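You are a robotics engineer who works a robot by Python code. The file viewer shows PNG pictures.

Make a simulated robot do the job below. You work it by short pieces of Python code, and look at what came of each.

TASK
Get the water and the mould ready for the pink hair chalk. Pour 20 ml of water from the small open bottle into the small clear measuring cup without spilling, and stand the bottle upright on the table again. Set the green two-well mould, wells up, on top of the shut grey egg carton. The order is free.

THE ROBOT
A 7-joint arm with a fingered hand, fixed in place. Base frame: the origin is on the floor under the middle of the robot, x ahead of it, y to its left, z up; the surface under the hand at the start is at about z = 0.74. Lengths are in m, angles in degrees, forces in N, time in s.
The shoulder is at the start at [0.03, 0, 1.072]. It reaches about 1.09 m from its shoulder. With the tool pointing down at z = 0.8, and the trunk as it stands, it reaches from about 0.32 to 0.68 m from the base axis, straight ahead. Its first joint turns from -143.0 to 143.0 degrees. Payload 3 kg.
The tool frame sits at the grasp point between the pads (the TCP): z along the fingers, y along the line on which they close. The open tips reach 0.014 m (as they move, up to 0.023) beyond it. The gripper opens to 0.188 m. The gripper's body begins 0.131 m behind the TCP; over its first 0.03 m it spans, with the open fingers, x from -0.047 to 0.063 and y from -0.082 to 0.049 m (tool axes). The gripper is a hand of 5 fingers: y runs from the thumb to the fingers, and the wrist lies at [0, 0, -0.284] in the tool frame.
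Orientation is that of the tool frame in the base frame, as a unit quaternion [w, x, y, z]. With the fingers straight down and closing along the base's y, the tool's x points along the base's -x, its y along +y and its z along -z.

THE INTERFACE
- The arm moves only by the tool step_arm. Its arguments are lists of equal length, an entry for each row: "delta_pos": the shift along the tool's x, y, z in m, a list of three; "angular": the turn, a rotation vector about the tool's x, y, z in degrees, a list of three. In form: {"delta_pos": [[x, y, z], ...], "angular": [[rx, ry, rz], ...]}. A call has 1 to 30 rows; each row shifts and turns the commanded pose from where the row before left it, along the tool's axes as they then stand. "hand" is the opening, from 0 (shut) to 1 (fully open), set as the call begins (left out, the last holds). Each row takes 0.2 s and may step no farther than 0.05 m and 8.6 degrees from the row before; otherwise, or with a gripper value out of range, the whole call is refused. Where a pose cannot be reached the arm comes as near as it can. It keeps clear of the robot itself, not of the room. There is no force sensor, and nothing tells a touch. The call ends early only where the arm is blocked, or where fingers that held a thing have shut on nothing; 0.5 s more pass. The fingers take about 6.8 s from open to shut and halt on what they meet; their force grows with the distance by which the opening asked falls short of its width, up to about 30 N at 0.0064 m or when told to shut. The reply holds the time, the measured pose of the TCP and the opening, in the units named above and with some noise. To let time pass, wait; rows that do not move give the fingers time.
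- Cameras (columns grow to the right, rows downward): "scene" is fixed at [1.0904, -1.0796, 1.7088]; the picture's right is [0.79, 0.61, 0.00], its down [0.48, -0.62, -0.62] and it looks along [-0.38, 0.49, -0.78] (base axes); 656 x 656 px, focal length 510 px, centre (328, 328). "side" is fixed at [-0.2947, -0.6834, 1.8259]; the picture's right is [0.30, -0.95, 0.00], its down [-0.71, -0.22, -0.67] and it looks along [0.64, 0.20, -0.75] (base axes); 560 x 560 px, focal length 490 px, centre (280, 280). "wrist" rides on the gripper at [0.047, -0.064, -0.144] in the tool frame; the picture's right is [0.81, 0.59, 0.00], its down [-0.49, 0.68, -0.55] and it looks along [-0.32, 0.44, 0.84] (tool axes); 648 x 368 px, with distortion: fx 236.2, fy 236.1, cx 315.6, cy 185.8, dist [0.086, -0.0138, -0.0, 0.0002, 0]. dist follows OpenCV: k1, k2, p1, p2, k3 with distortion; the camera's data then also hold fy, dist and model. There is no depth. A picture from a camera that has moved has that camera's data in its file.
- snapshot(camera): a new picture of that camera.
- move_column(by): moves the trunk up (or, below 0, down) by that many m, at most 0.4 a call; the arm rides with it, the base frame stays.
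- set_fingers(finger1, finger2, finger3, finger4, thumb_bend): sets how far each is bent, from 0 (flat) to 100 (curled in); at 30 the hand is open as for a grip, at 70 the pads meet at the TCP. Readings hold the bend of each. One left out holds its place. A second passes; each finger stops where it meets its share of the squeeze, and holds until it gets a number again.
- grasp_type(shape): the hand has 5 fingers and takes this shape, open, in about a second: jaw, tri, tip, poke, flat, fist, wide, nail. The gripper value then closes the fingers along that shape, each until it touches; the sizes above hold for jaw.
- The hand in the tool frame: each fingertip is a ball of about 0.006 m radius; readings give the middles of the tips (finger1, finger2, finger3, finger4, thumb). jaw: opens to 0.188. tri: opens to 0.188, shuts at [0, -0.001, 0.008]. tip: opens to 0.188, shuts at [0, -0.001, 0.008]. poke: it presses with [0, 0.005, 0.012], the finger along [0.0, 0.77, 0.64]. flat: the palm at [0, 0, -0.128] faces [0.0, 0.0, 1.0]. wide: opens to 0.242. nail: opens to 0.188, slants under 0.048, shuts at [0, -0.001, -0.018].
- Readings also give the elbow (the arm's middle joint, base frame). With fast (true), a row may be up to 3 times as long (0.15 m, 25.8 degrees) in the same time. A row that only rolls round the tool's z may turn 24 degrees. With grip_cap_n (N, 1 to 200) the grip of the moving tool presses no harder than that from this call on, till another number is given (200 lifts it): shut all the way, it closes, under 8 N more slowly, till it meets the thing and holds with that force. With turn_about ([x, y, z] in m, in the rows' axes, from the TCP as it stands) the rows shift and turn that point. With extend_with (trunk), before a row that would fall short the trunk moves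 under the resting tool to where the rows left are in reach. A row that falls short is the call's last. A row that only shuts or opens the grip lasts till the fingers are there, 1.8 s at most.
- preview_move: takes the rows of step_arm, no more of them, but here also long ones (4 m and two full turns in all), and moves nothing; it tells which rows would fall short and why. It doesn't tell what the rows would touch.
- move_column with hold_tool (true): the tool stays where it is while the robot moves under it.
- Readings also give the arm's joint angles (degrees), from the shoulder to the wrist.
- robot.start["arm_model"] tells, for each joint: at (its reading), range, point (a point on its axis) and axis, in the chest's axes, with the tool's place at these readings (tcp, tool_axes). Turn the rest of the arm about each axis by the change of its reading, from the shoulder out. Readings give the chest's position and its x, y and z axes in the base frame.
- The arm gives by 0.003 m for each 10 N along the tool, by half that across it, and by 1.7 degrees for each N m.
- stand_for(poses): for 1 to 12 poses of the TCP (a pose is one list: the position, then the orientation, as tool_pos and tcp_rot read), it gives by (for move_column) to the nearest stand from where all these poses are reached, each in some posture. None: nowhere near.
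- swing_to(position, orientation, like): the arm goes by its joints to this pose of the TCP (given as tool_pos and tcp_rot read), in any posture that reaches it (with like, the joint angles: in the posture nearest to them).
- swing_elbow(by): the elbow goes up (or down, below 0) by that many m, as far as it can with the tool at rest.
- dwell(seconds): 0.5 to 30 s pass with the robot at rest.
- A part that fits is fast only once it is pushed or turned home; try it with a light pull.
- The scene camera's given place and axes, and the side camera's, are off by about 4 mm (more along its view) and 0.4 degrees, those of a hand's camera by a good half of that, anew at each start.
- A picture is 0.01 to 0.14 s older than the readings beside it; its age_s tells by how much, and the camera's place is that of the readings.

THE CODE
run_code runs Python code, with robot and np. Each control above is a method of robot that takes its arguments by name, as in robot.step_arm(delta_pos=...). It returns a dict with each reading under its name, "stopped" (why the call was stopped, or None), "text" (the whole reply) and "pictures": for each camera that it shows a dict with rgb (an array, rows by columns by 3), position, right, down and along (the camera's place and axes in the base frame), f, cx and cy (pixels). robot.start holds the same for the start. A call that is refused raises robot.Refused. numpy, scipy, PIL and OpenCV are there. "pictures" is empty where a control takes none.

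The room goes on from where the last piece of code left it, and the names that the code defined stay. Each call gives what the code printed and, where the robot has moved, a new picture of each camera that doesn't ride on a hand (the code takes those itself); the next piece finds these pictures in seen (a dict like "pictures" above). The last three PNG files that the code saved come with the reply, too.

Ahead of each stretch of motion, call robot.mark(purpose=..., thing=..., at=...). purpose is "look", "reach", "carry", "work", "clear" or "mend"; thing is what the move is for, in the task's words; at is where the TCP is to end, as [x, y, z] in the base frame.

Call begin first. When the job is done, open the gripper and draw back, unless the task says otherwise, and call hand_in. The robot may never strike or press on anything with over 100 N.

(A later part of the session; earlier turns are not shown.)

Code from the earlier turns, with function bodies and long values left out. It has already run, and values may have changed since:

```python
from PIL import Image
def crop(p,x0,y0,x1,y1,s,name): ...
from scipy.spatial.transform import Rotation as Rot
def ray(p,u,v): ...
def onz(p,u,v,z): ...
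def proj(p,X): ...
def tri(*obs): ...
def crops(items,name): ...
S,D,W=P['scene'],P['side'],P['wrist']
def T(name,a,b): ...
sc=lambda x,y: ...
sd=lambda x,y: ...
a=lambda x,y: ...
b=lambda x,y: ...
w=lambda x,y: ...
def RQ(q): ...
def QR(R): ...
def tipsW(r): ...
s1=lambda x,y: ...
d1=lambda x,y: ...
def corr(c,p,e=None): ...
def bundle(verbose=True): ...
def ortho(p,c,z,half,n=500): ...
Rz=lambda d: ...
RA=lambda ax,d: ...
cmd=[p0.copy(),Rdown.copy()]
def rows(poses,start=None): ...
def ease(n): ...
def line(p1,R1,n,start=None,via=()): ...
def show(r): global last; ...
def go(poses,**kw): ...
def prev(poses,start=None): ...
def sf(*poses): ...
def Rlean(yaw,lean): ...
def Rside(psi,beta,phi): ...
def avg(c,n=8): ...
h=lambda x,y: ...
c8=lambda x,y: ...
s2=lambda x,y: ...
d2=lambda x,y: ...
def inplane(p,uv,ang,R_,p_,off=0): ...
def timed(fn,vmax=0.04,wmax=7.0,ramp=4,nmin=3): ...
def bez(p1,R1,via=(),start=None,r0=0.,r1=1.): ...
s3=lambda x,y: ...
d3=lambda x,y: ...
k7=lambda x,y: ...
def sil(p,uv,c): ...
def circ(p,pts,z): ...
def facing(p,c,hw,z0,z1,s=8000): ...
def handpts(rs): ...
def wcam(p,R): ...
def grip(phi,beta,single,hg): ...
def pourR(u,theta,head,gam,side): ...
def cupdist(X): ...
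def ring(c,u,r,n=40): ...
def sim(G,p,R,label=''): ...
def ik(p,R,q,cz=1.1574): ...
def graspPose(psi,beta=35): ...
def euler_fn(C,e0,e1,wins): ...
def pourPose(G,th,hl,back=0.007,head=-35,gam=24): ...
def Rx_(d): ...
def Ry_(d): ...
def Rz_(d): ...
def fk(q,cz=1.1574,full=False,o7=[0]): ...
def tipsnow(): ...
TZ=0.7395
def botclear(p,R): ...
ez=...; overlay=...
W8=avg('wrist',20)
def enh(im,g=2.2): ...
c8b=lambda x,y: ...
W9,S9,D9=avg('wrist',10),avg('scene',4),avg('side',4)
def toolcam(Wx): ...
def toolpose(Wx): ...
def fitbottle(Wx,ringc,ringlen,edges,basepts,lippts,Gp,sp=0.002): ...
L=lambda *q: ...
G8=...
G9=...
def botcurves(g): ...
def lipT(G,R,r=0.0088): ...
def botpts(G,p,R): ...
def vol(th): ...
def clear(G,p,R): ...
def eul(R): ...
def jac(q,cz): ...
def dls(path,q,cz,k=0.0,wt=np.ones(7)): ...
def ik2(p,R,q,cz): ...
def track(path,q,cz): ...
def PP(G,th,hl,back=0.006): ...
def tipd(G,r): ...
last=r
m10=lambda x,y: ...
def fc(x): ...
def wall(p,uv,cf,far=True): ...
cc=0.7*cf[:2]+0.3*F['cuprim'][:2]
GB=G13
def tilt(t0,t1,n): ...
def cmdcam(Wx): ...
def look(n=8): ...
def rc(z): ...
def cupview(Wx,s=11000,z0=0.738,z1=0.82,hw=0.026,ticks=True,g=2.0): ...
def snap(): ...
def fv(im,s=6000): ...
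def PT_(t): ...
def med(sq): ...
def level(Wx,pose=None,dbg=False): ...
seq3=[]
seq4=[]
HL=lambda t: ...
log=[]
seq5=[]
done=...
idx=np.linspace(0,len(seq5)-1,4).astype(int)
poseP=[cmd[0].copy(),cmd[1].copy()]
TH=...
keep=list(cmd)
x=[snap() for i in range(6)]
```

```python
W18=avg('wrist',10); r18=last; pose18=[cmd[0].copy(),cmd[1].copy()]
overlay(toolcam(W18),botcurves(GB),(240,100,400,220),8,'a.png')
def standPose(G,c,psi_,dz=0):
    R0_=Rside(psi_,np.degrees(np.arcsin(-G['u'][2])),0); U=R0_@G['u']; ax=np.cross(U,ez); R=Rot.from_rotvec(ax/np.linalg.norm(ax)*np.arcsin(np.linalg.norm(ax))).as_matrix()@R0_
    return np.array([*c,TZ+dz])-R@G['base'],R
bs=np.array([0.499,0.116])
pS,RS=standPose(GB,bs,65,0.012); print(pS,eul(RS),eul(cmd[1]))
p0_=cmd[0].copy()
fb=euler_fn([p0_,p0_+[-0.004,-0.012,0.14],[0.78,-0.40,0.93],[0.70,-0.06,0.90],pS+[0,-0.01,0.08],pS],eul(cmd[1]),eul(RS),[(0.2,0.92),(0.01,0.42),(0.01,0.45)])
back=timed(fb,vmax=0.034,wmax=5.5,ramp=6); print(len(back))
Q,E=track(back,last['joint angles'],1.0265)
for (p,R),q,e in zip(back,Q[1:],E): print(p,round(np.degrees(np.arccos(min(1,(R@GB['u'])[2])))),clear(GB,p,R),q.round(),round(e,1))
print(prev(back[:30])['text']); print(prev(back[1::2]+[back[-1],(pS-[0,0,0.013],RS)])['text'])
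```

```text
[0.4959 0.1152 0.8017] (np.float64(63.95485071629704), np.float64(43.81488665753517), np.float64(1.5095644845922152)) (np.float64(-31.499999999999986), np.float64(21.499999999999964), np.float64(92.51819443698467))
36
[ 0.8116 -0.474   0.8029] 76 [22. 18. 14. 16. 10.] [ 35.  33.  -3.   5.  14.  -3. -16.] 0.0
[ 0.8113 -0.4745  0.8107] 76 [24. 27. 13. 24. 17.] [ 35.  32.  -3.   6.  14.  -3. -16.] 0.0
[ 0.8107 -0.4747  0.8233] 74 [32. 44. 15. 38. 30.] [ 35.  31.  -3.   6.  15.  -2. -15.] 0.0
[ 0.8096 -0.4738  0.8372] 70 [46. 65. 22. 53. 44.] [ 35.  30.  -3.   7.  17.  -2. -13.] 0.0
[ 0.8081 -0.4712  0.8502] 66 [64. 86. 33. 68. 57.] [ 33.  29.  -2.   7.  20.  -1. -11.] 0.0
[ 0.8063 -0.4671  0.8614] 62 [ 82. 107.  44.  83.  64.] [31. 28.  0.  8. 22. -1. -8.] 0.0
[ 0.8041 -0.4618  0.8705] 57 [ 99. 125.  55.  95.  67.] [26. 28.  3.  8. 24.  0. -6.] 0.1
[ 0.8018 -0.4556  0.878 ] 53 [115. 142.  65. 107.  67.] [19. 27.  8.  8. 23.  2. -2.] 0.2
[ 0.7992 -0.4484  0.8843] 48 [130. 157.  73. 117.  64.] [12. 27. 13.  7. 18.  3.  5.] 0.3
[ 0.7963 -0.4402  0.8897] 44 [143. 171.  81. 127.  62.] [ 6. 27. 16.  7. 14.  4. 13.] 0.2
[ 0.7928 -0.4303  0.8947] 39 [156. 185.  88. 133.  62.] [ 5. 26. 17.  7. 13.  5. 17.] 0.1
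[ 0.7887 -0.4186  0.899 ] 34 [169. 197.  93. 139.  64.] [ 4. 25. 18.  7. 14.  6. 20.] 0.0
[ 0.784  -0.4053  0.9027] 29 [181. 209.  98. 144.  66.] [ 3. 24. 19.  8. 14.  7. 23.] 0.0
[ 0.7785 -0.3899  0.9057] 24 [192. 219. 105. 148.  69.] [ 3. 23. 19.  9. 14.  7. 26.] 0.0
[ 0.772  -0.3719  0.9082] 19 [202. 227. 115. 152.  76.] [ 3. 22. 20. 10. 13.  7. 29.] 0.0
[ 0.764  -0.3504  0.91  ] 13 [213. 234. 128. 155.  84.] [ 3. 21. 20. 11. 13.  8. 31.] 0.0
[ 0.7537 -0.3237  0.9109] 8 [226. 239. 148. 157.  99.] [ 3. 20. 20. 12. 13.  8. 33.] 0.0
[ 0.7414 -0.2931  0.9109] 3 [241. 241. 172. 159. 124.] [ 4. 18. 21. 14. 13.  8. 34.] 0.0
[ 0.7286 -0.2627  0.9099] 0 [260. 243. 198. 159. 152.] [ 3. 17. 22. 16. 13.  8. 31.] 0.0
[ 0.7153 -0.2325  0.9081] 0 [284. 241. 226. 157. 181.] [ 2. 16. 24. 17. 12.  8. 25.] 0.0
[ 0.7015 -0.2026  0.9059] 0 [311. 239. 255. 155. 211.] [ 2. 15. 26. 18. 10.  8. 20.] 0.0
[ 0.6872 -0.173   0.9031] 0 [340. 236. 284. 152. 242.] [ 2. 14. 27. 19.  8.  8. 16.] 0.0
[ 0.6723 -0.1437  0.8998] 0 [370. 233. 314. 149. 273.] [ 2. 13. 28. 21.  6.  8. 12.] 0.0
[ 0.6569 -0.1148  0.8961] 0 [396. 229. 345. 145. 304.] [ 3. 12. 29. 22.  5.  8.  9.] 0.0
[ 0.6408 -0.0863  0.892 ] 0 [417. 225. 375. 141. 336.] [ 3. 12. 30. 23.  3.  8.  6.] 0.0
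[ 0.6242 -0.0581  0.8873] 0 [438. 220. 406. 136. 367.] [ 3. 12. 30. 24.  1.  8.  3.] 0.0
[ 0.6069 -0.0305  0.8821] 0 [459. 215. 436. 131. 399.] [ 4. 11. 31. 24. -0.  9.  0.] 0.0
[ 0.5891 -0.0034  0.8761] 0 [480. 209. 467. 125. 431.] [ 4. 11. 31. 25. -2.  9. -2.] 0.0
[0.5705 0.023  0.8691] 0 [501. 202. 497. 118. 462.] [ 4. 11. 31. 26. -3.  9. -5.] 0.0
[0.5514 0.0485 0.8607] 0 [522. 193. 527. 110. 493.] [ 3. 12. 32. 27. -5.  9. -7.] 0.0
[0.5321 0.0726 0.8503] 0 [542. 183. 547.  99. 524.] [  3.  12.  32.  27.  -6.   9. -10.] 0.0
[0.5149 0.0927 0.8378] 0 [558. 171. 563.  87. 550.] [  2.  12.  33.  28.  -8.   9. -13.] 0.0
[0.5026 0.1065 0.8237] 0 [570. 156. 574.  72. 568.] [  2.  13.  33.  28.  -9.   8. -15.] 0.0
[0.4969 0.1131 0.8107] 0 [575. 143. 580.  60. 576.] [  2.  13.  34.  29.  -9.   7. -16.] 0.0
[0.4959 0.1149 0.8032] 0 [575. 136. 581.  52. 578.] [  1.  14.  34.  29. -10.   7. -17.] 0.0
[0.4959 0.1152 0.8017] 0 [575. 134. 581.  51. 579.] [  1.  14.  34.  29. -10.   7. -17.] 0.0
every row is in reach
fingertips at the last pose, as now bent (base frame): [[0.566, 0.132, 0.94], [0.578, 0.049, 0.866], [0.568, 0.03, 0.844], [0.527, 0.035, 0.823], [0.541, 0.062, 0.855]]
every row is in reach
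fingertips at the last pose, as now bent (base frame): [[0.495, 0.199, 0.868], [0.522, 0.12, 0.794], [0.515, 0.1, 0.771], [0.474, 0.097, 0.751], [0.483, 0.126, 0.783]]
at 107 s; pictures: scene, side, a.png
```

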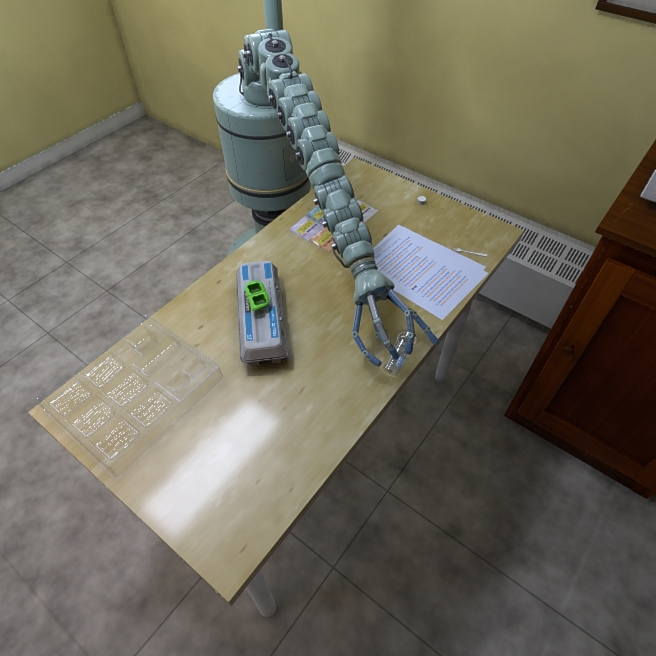

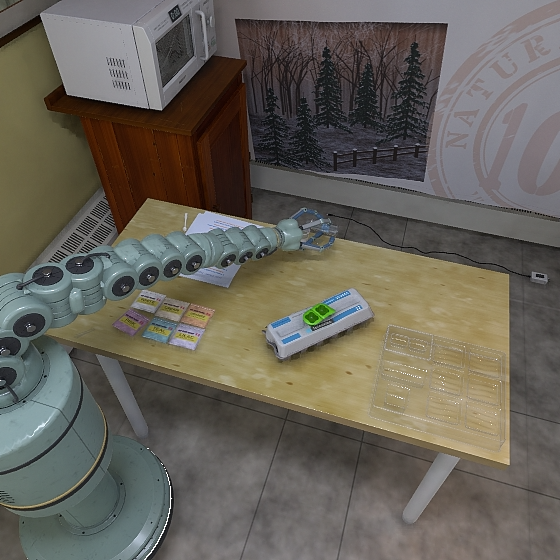

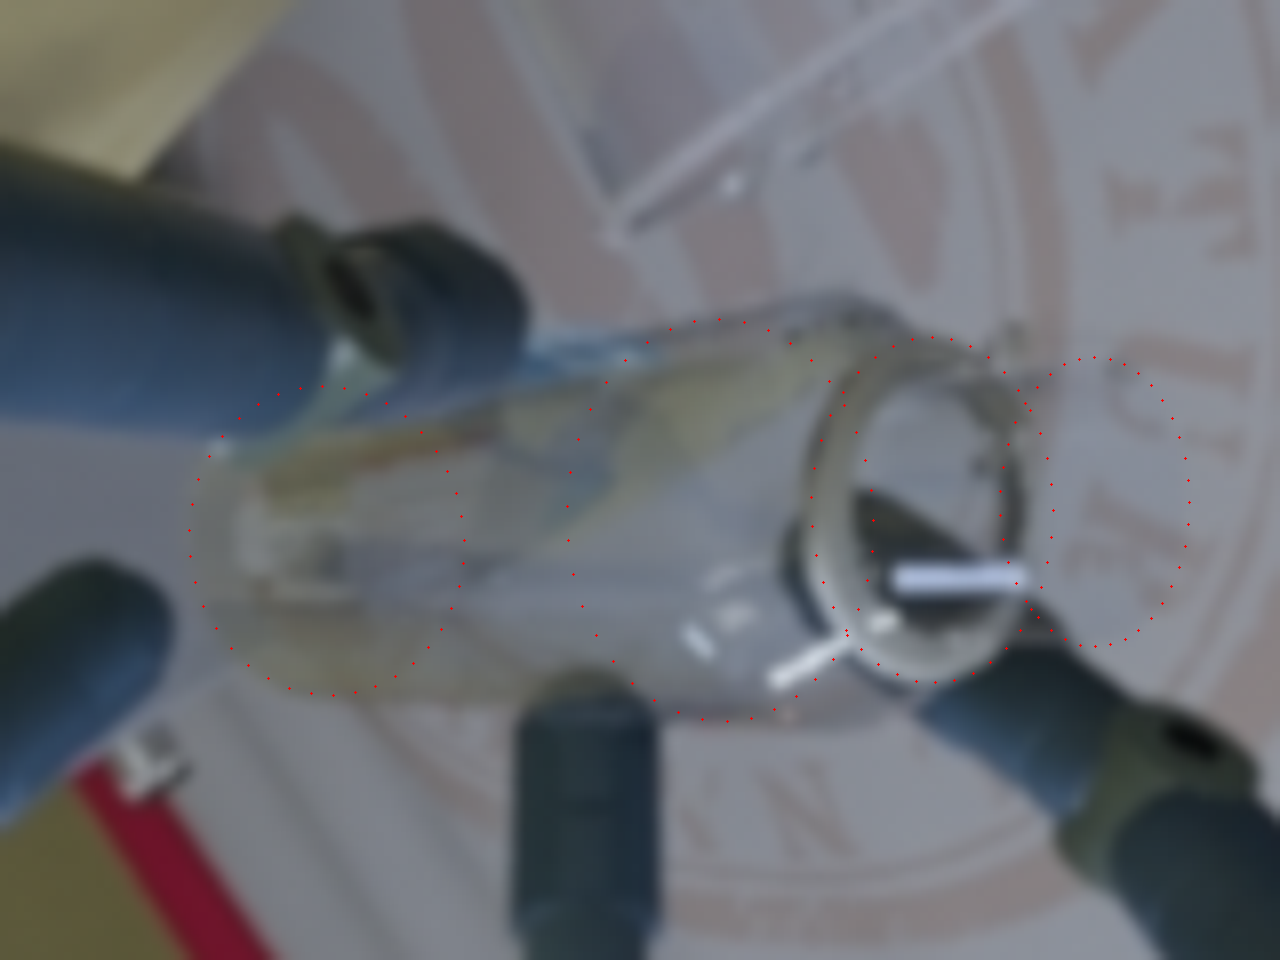

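```python
back=timed(fb,vmax=0.039,wmax=7,ramp=5); print(len(back))
t=prev(back)['text'] if len(back)<=30 else 'long'; print(t)
if t.startswith('every'):
    robot.mark(purpose='carry',thing='small open bottle',at=[float(v) for v in pS-[0,0,0.012]])
    go(back)
    W19=avg('wrist',6); r19=last; S19,D19=avg('scene',6),avg('side',6); W19=avg('wrist',8)
    overlay(toolcam(W19),botcurves(GB),(240,100,400,220),8,'a.png')
    cv_=[cmd[0]+C@cmd[1].T for C in botcurves(GB)]; cv_=[cv_[0][::2],cv_[2][::2]]
    Image.fromarray(np.hstack([overlay(corr('scene',S19),cv_,(390,145,445,205),13),overlay(corr('side',D19),cv_,(72,225,127,285),13)])).save('b.png')
    crops([(S19,(385,322,430,377),15),(D19,(285,212,330,267),15)],'c.png')
```

```text
30
every row is in reach
fingertips at the last pose, as now bent (base frame): [[0.495, 0.2, 0.881], [0.522, 0.121, 0.807], [0.515, 0.1, 0.784], [0.474, 0.097, 0.764], [0.483, 0.127, 0.796]]
t 113.2 stopped None pos [0.4975, 0.113, 0.8004] err [ 0.0016 -0.0022 -0.0013] aerr [ 0.05  0.09 -0.01] open 0.0981 
 bend [19.0, 62.0, 61.0, 53.0, 65.0] tips [[0.1113, -0.0358, 0.0001], [0.0155, 0.0199, 0.0084], [-0.0153, 0.022, 0.0094], [-0.044, -0.0136, 0.0078], [0.0002, -0.018, 0.0082]] 
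 q [3.1, 14.3, 30.8, 29.1, 5.9, 7.0, -28.4] trunk [-0.05, 0.44] elbow [0.2917, -0.178, 1.1773]
at 113 s; pictures: scene, side, a.png, b.png, c.png
```

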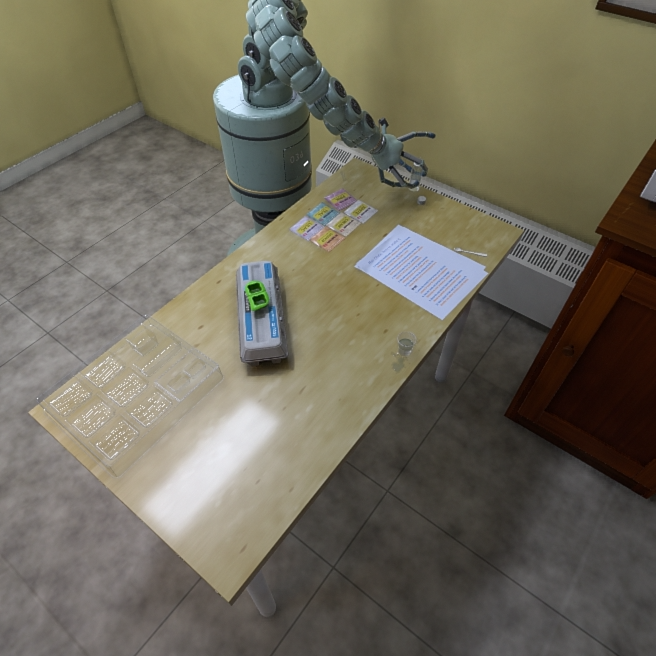

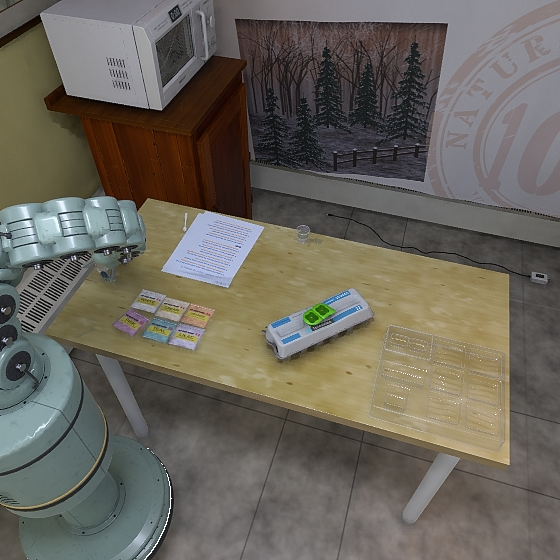

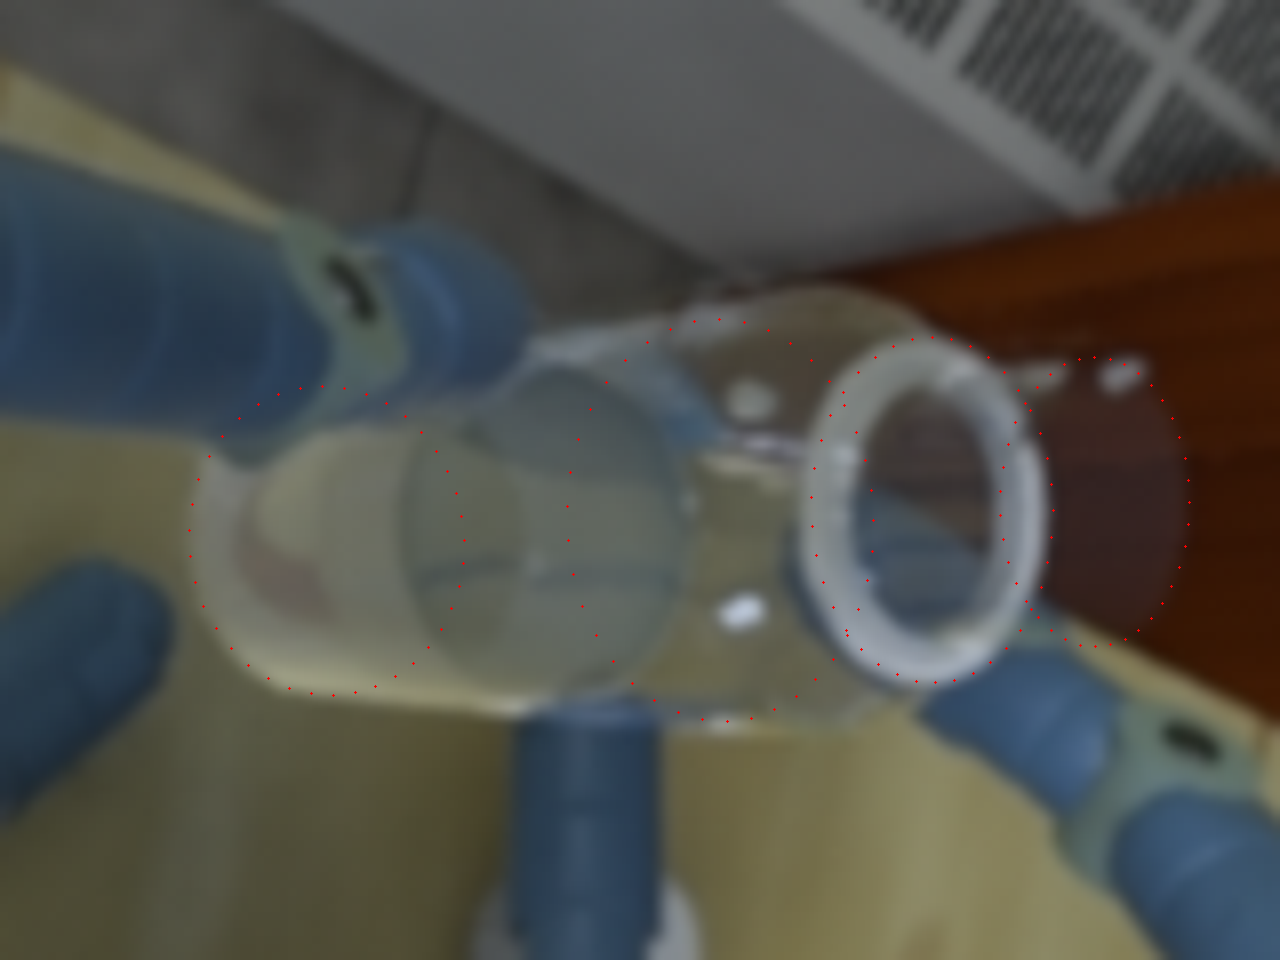

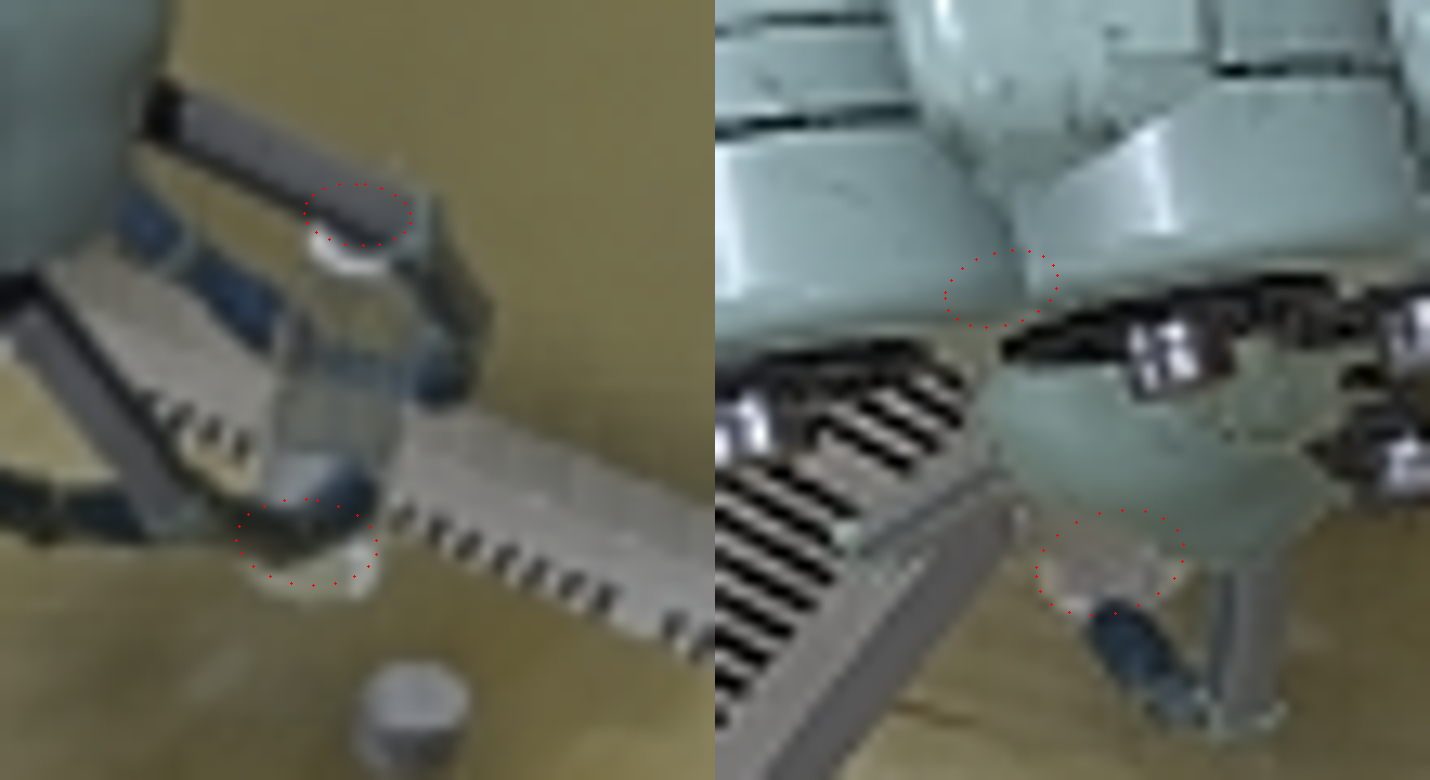

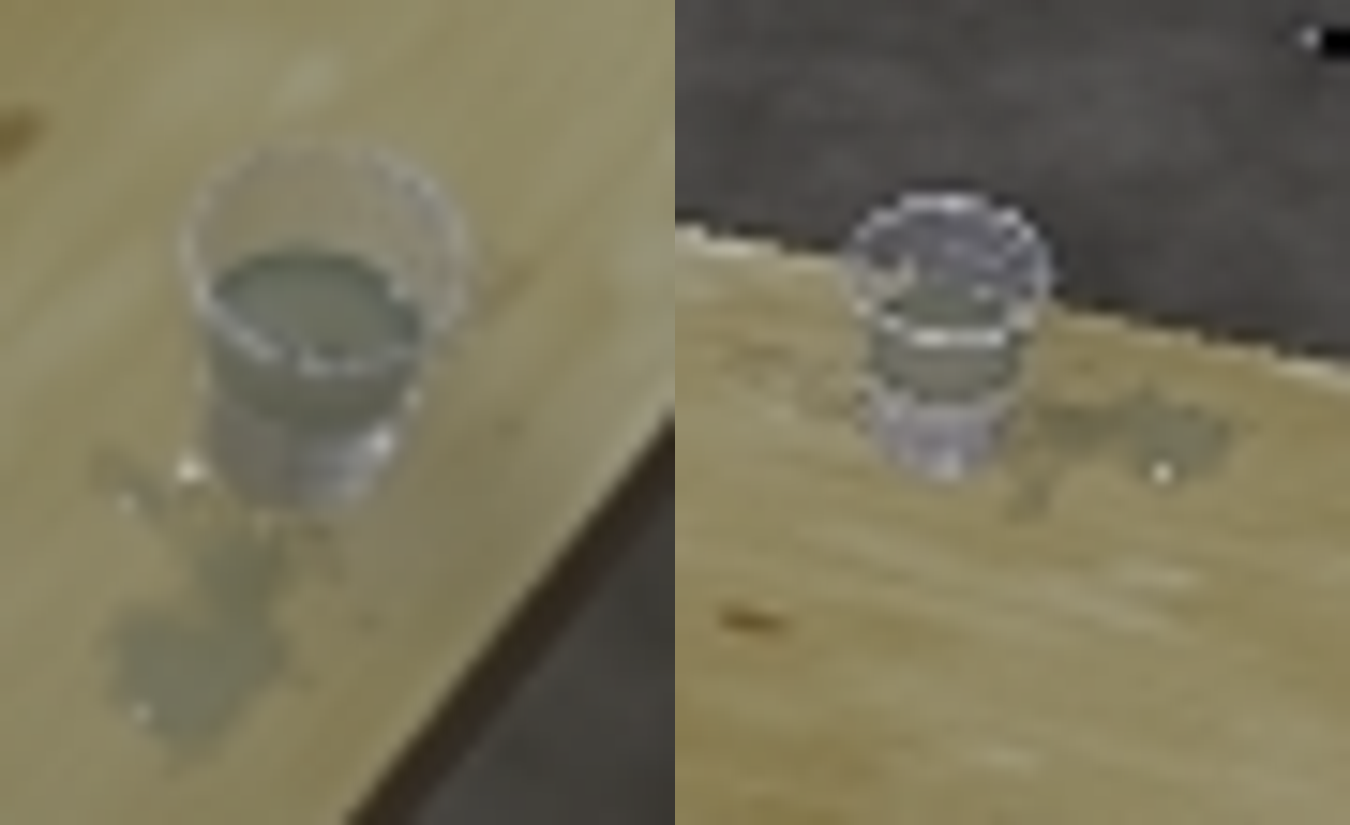

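```python
pD=pS-[0,0,0.0112]
robot.mark(purpose='carry',thing='small open bottle',at=[float(v) for v in pD])
go(line(pD,RS,6))
W20=avg('wrist',3)
overlay(toolcam(W20),botcurves(GB),(240,100,400,220),6,'a.png')
robot.mark(purpose='clear',thing='small open bottle',at=[float(v) for v in pD])
r=robot.set_fingers(finger2=55,finger3=55,thumb_bend=56); show(r)
W21=avg('wrist',8); r21=last
overlay(toolcam(W21),botcurves(GB),(240,100,400,220),8,'b.png')
crops([(avg('scene',4),(390,145,445,205),13),(avg('side',4),(72,225,127,285),13)],'c.png')
```

```text
t 114.7 stopped None pos [0.4956, 0.1143, 0.7925] err [-0.0003 -0.0009  0.002 ] aerr [0.12 0.09 0.17] open 0.0981 
 bend [19.0, 62.0, 61.0, 53.0, 65.0] tips [[0.1113, -0.0358, 0.0001], [0.0144, 0.0194, 0.0088], [-0.0153, 0.022, 0.0094], [-0.044, -0.0136, 0.0078], [0.0002, -0.018, 0.0082]] 
 q [3.0, 14.8, 30.7, 29.1, 9.0, 6.8, -32.3] trunk [-0.05, 0.44] elbow [0.2977, -0.1781, 1.1727]
t 116.0 stopped None pos [0.4962, 0.1132, 0.7901] err [ 0.0003 -0.002  -0.0004] aerr [-0.05  0.16  0.1 ] open 0.089 
 bend [24.0, 56.0, 56.0, 53.0, 57.0] tips [[0.1033, -0.0342, 0.0047], [0.0221, 0.0316, 0.0069], [-0.0227, 0.0326, 0.0076], [-0.044, -0.0136, 0.0078], [0.0, -0.0367, 0.007]] 
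 q [2.9, 14.9, 30.9, 29.1, 9.0, 6.8, -32.4] trunk [-0.05, 0.44] elbow [0.2935, -0.1768, 1.1674]
at 116 s; pictures: scene, side, a.png, b.png, c.png
```

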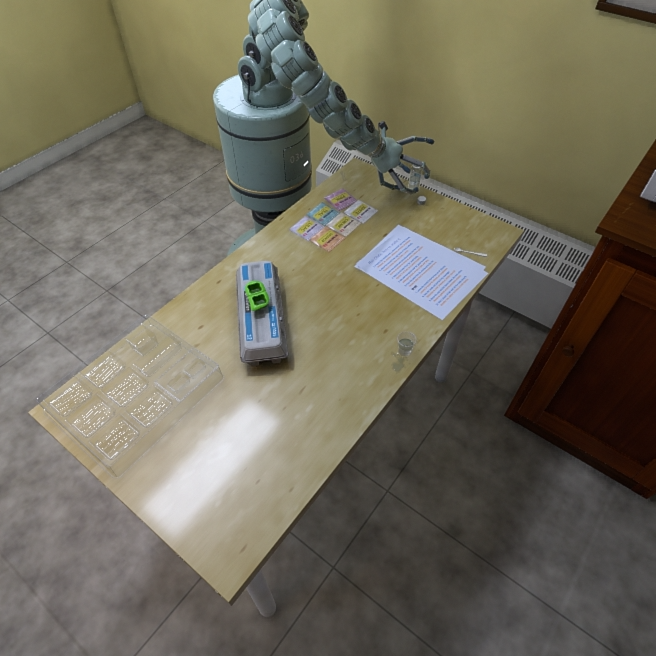

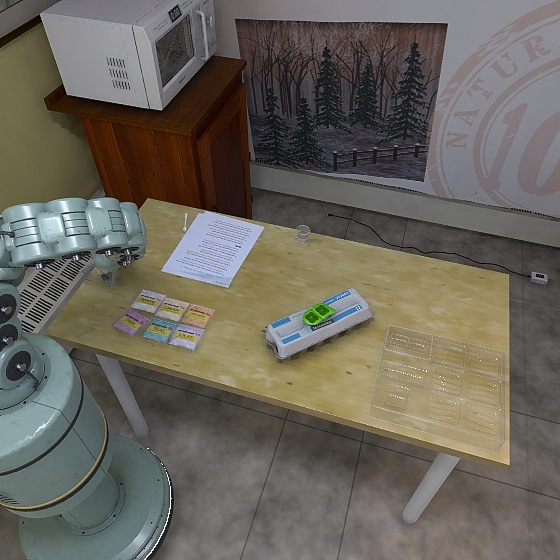

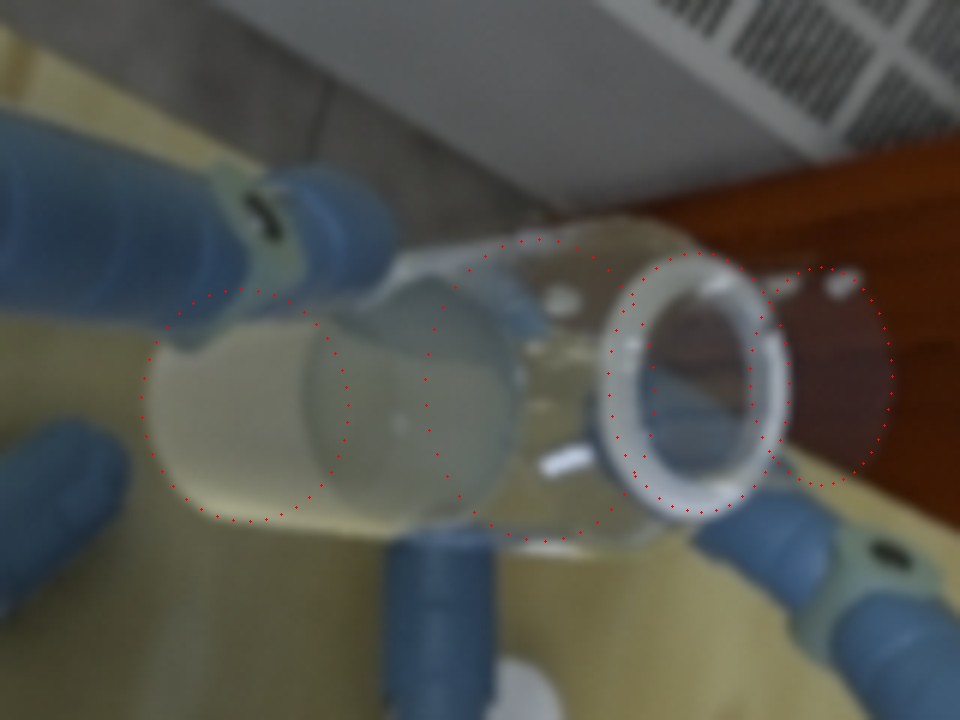

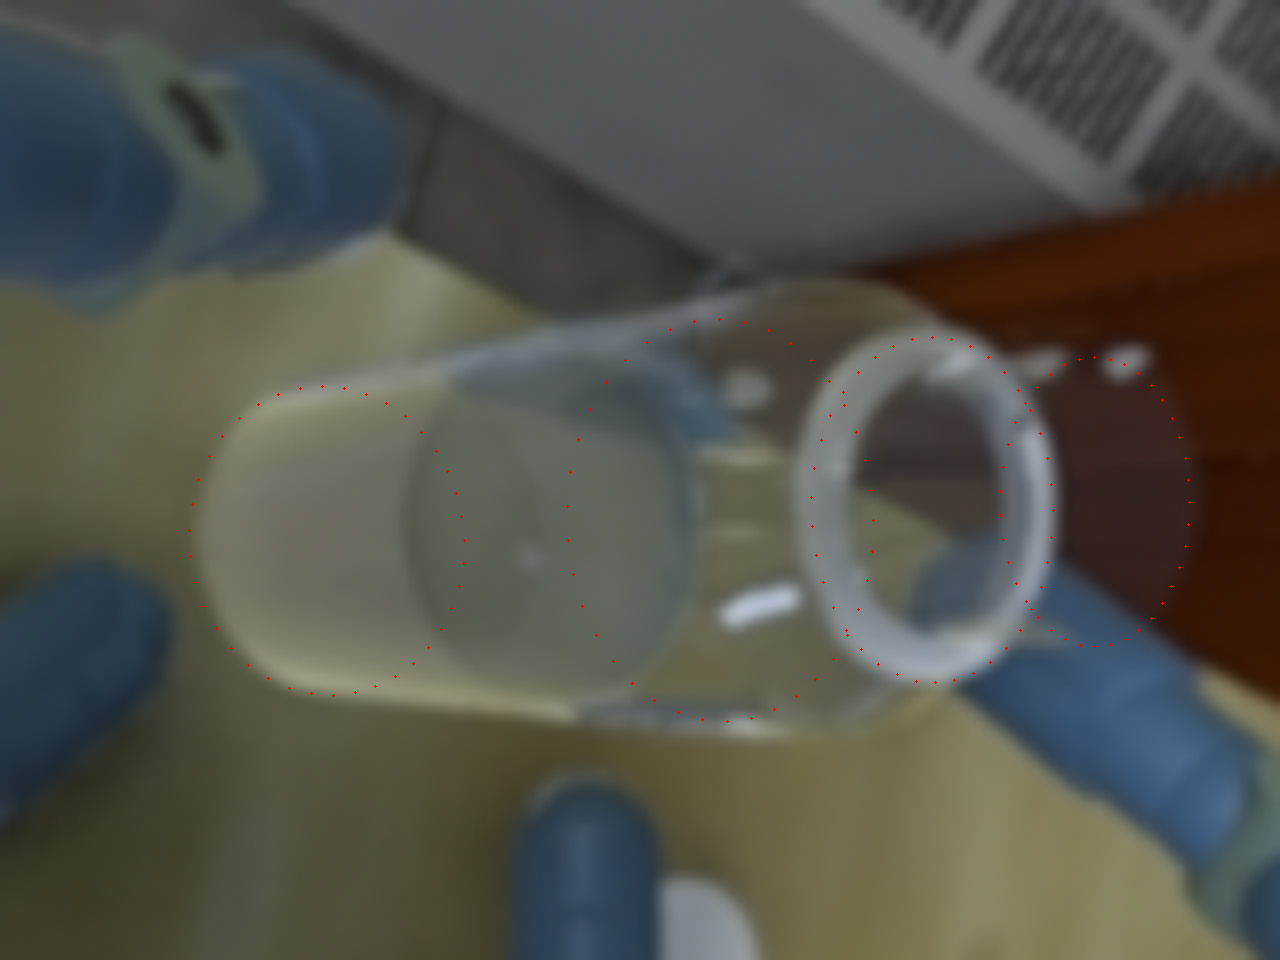

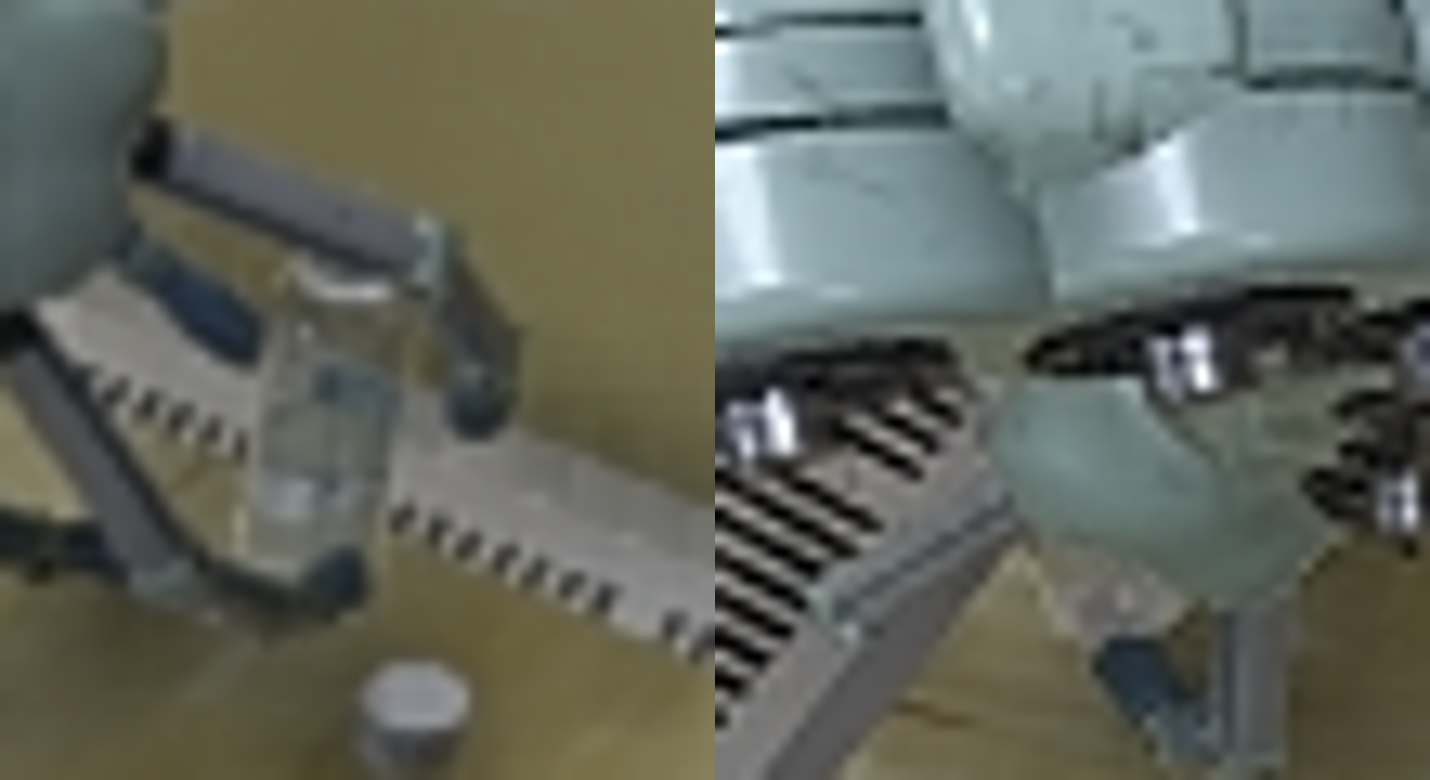

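```python
G21=fitbottle(W21,c8b(927,504),0,L((450,360),(700,298),(400,702),(800,740)),L((197,540),(222,440),(280,684)),L((1202,500),(1180,590),(1170,390)),GB)
def wl(Wx,g,pts):
    c=toolcam(Wx); best=[]
    for hh in np.arange(0.025,0.075,0.0002):
        C=g['base']+hh*g['u']; rr=[]
        for uv in pts:
            o,d=ray(c,*uv); rr.append(np.linalg.norm(o+d*((C-o)@g['u'])/(d@g['u'])-C))
        best.append((np.std(rr),hh,np.mean(rr)))
    return np.round(min(best),4)
print('after',wl(W21,G21,L((403,520),(702,520),(425,415),(675,420),(430,630),(675,630))))
print('before',wl(W9,G9,L((593,460),(618,360),(625,585),(690,665),(868,580))),wl(W8,G8,L((565,400),(590,300),(610,560),(690,635),(842,540),(790,315))))
b2=(cmd[0]+cmd[1]@G21['base'])[:2]; print(b2,np.degrees(np.arccos((cmd[1]@G21['u'])[2])))
pB=pD-0.10*RS[:,2]; pE=np.array([0.50,-0.02,0.98]); RE=Rside(62,50,1.5)
leg1=timed(bez(pB,RS),vmax=0.022,ramp=3)
leg2=timed(bez(pE,RE,via=[pB-0.06*RS[:,2]],start=(pB,RS)),vmax=0.022,ramp=3)
H=handpts([0.108,0.039,0.039,0.046,0.037])
def bcl(p,R):
    X=p+H[:,:3]@R.T; return round(float((np.hypot(np.maximum(np.hypot(X[:,0]-b2[0],X[:,1]-b2[1])-0.0165,0),np.maximum(X[:,2]-0.842,0))-H[:,3]).min()),4)
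cl=[bcl(*q) for q in leg1]; print(cl)
t=prev(leg1+leg2)['text']; print(t)
if t.startswith('every') and min(cl)>0.005:
    robot.mark(purpose='clear',thing='small open bottle',at=[float(v) for v in pE])
    r=go(leg1)
    if r['stopped'] is None and 'out of reach' not in r['text']: go(leg2,hand=1.0)
    S22,D22=avg('scene',6),avg('side',6)
    crops([(S22,(390,145,445,215),11),(D22,(72,225,137,290),11)],'a.png')
    crops([(S22,(380,322,430,377),12),(S22,(225,255,300,370),6),(D22,(260,215,380,365),4.5)],'b.png')
    d=np.abs(S22['rgb'].astype(float)*S['rgb'].mean()/S22['rgb'].mean()-S['rgb']).max(2); Image.fromarray(np.clip(d*5,0,255).astype(np.uint8)).resize((1100,1100)).save('c.png')
```

```text
shift [ 0.0012 -0.0011 -0.0024] tilt [-1.2294 -0.766 ] res [ 0.3  0.3 -1.1  1.  -0.6  0.8 -0.2  0.6  0.2  0.6  0.6 -0.3  0.6 -0.6 -1.2 -0.4 -0.2]
after [0.0003 0.0414 0.016 ]
before [0.0003 0.0658 0.0161] [0.0002 0.0658 0.0157]
[0.4988 0.1158] 1.4485483737499931
[0.0094, 0.0074, 0.0057, 0.0098, 0.0193, 0.0336, 0.0434, 0.0457]
every row is in reach
fingertips at the last pose, as now bent (base frame): [[0.506, 0.068, 1.043], [0.538, -0.015, 0.99], [0.524, -0.047, 0.96], [0.476, -0.04, 0.946], [0.471, 0.0, 0.973]]
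t 118.0 stopped None pos [0.4644, 0.049, 0.8598] err [ 0.0002 -0.0013  0.0001] aerr [-0.04  0.04 -0.05] open 0.0892 
 bend [24.0, 55.0, 55.0, 53.0, 56.0] tips [[0.1033, -0.0342, 0.0047], [0.0238, 0.0337, 0.0076], [-0.0241, 0.0335, 0.0073], [-0.044, -0.0136, 0.0078], [-0.0001, -0.0396, 0.0077]] 
 q [18.8, 11.2, 24.4, 30.3, 8.2, 10.5, -27.9] trunk [-0.05, 0.44] elbow [0.2437, -0.2115, 1.2337]
t 120.3 stopped None pos [0.5002, -0.0205, 0.9801] err [ 0.0002 -0.0005  0.0001] aerr [ 0.04  0.12 -0.06] open 0.187 
 bend [0.0, 30.0, 30.0, 0.0, 30.0] tips [[0.1386, -0.0452, -0.0193], [0.0593, 0.0802, 0.0078], [-0.059, 0.0813, 0.007], [-0.1378, -0.0454, -0.0174], [-0.0005, -0.1004, 0.0077]] 
 q [18.3, 8.1, 15.0, 23.8, 14.7, 20.2, -12.1] trunk [-0.05, 0.44] elbow [0.2356, -0.1768, 1.3422]
at 120 s; pictures: scene, side, a.png, b.png, c.png
```

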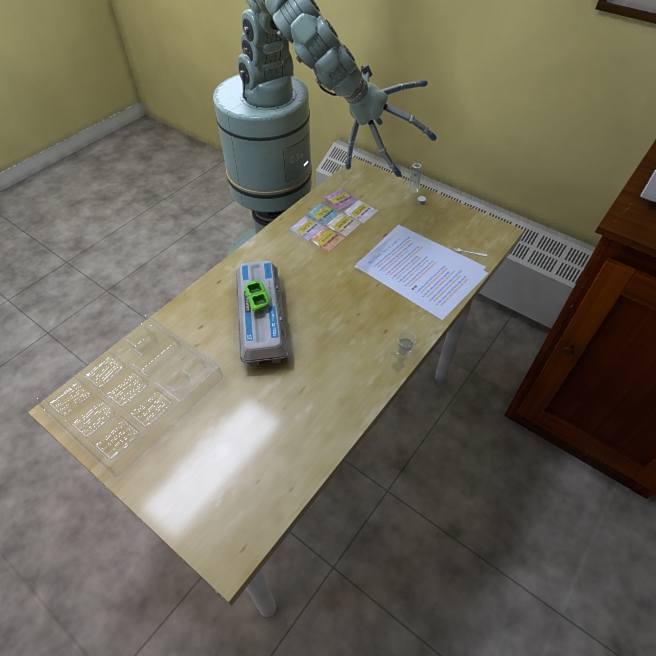

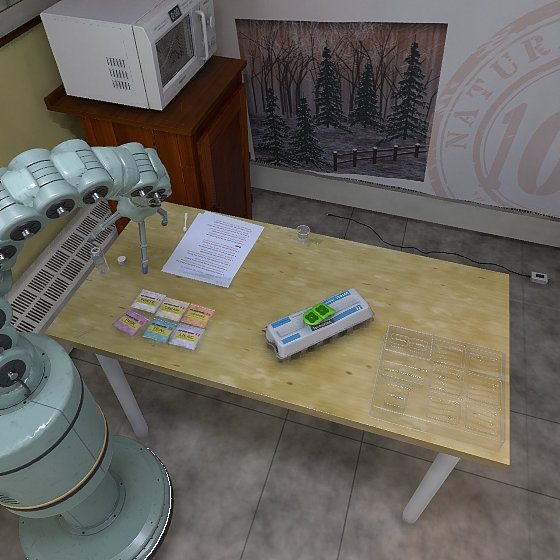

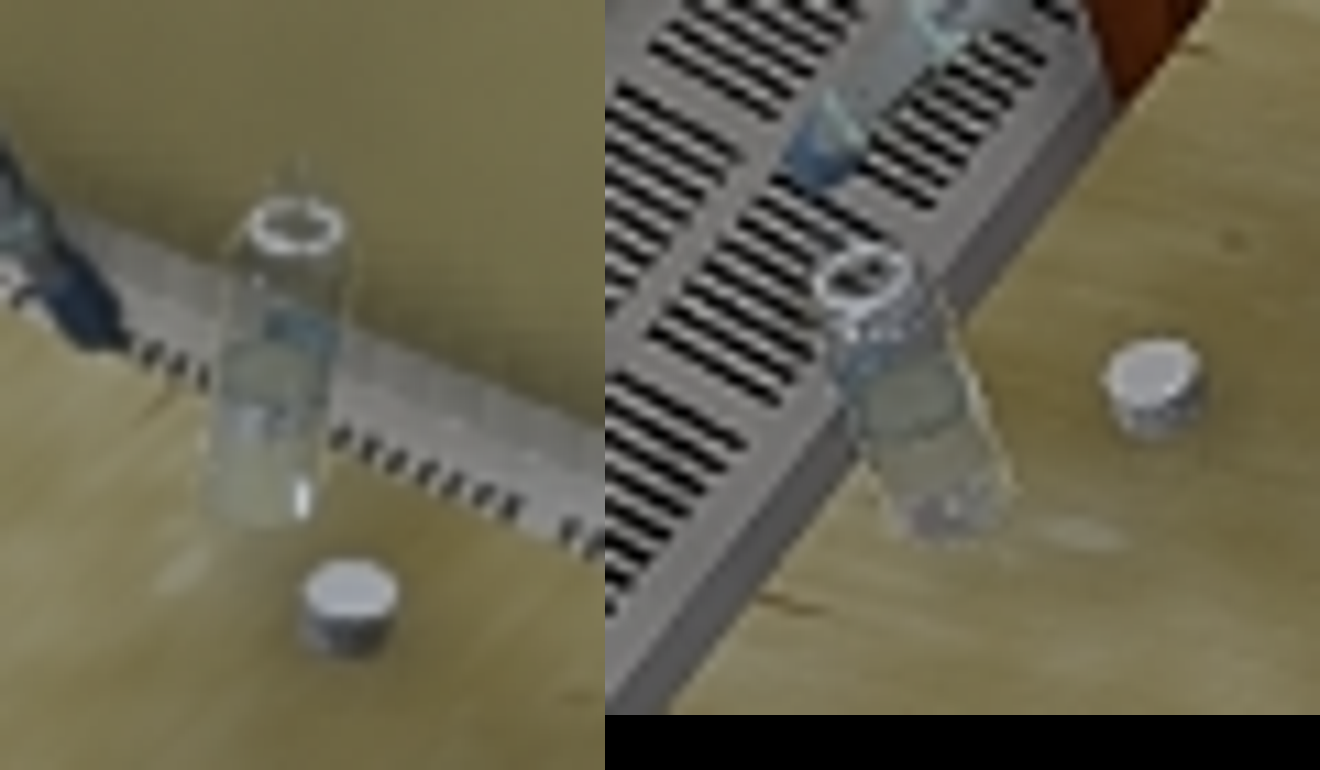

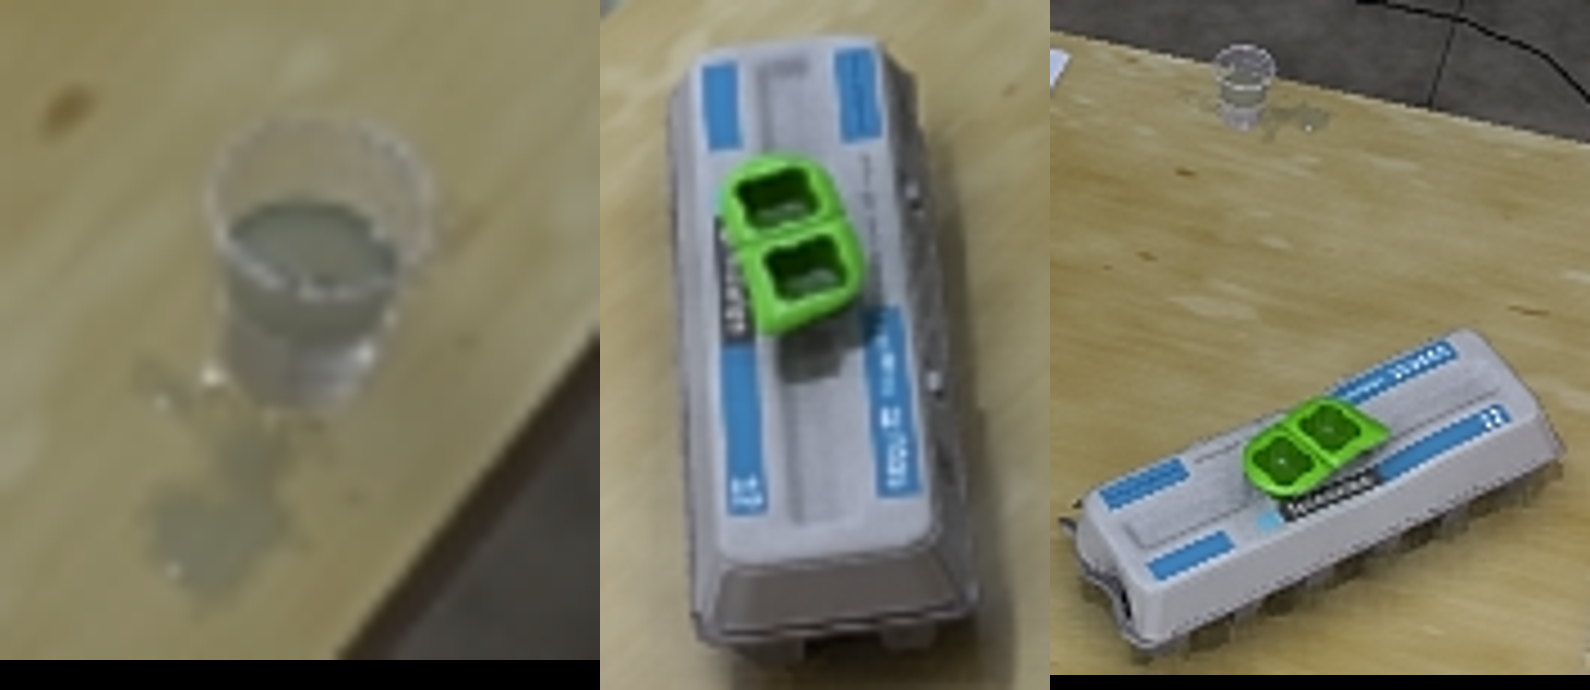

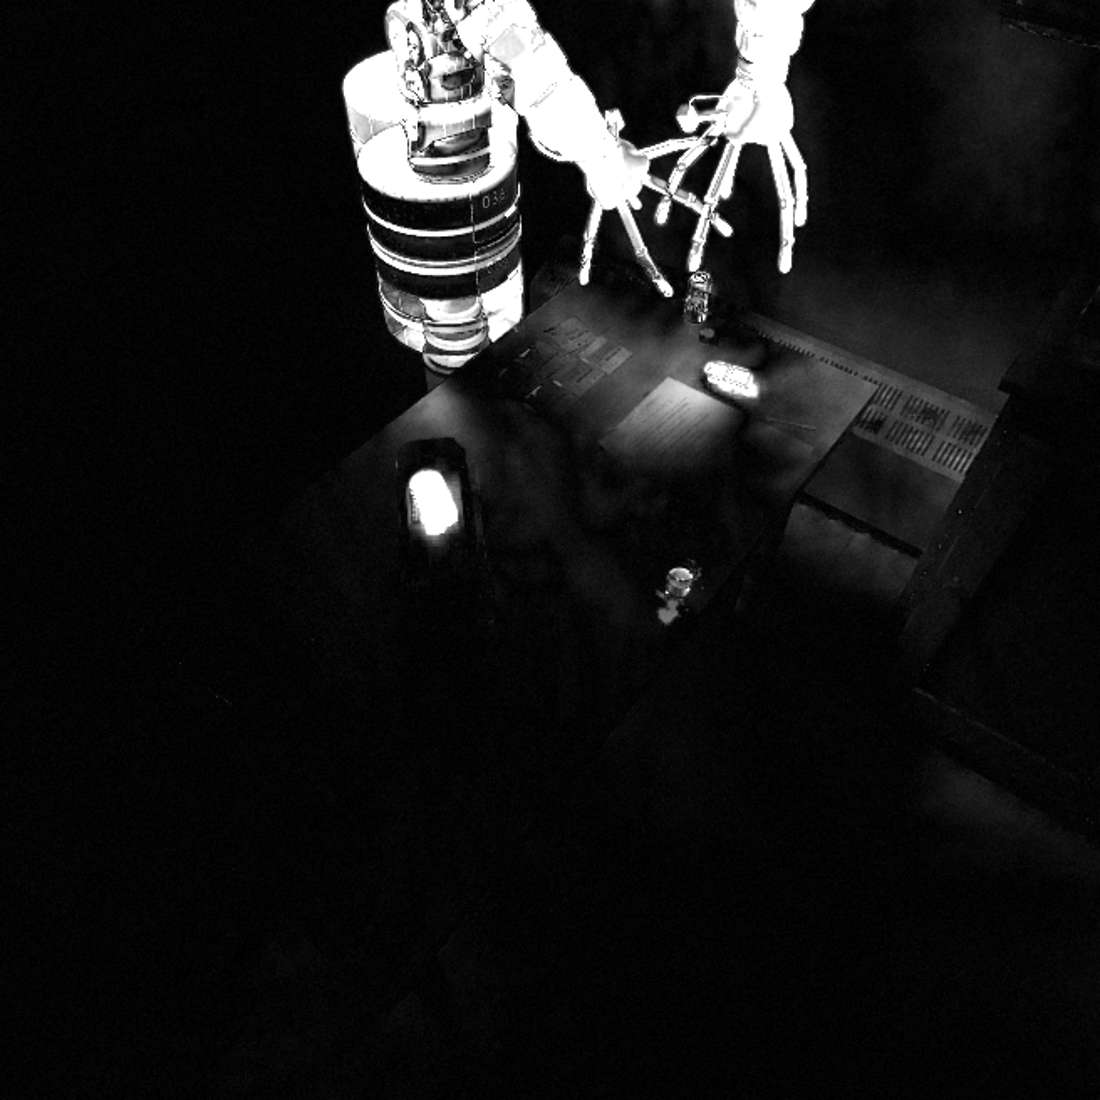

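Request:
hand_in()

```text
Handed in.
```

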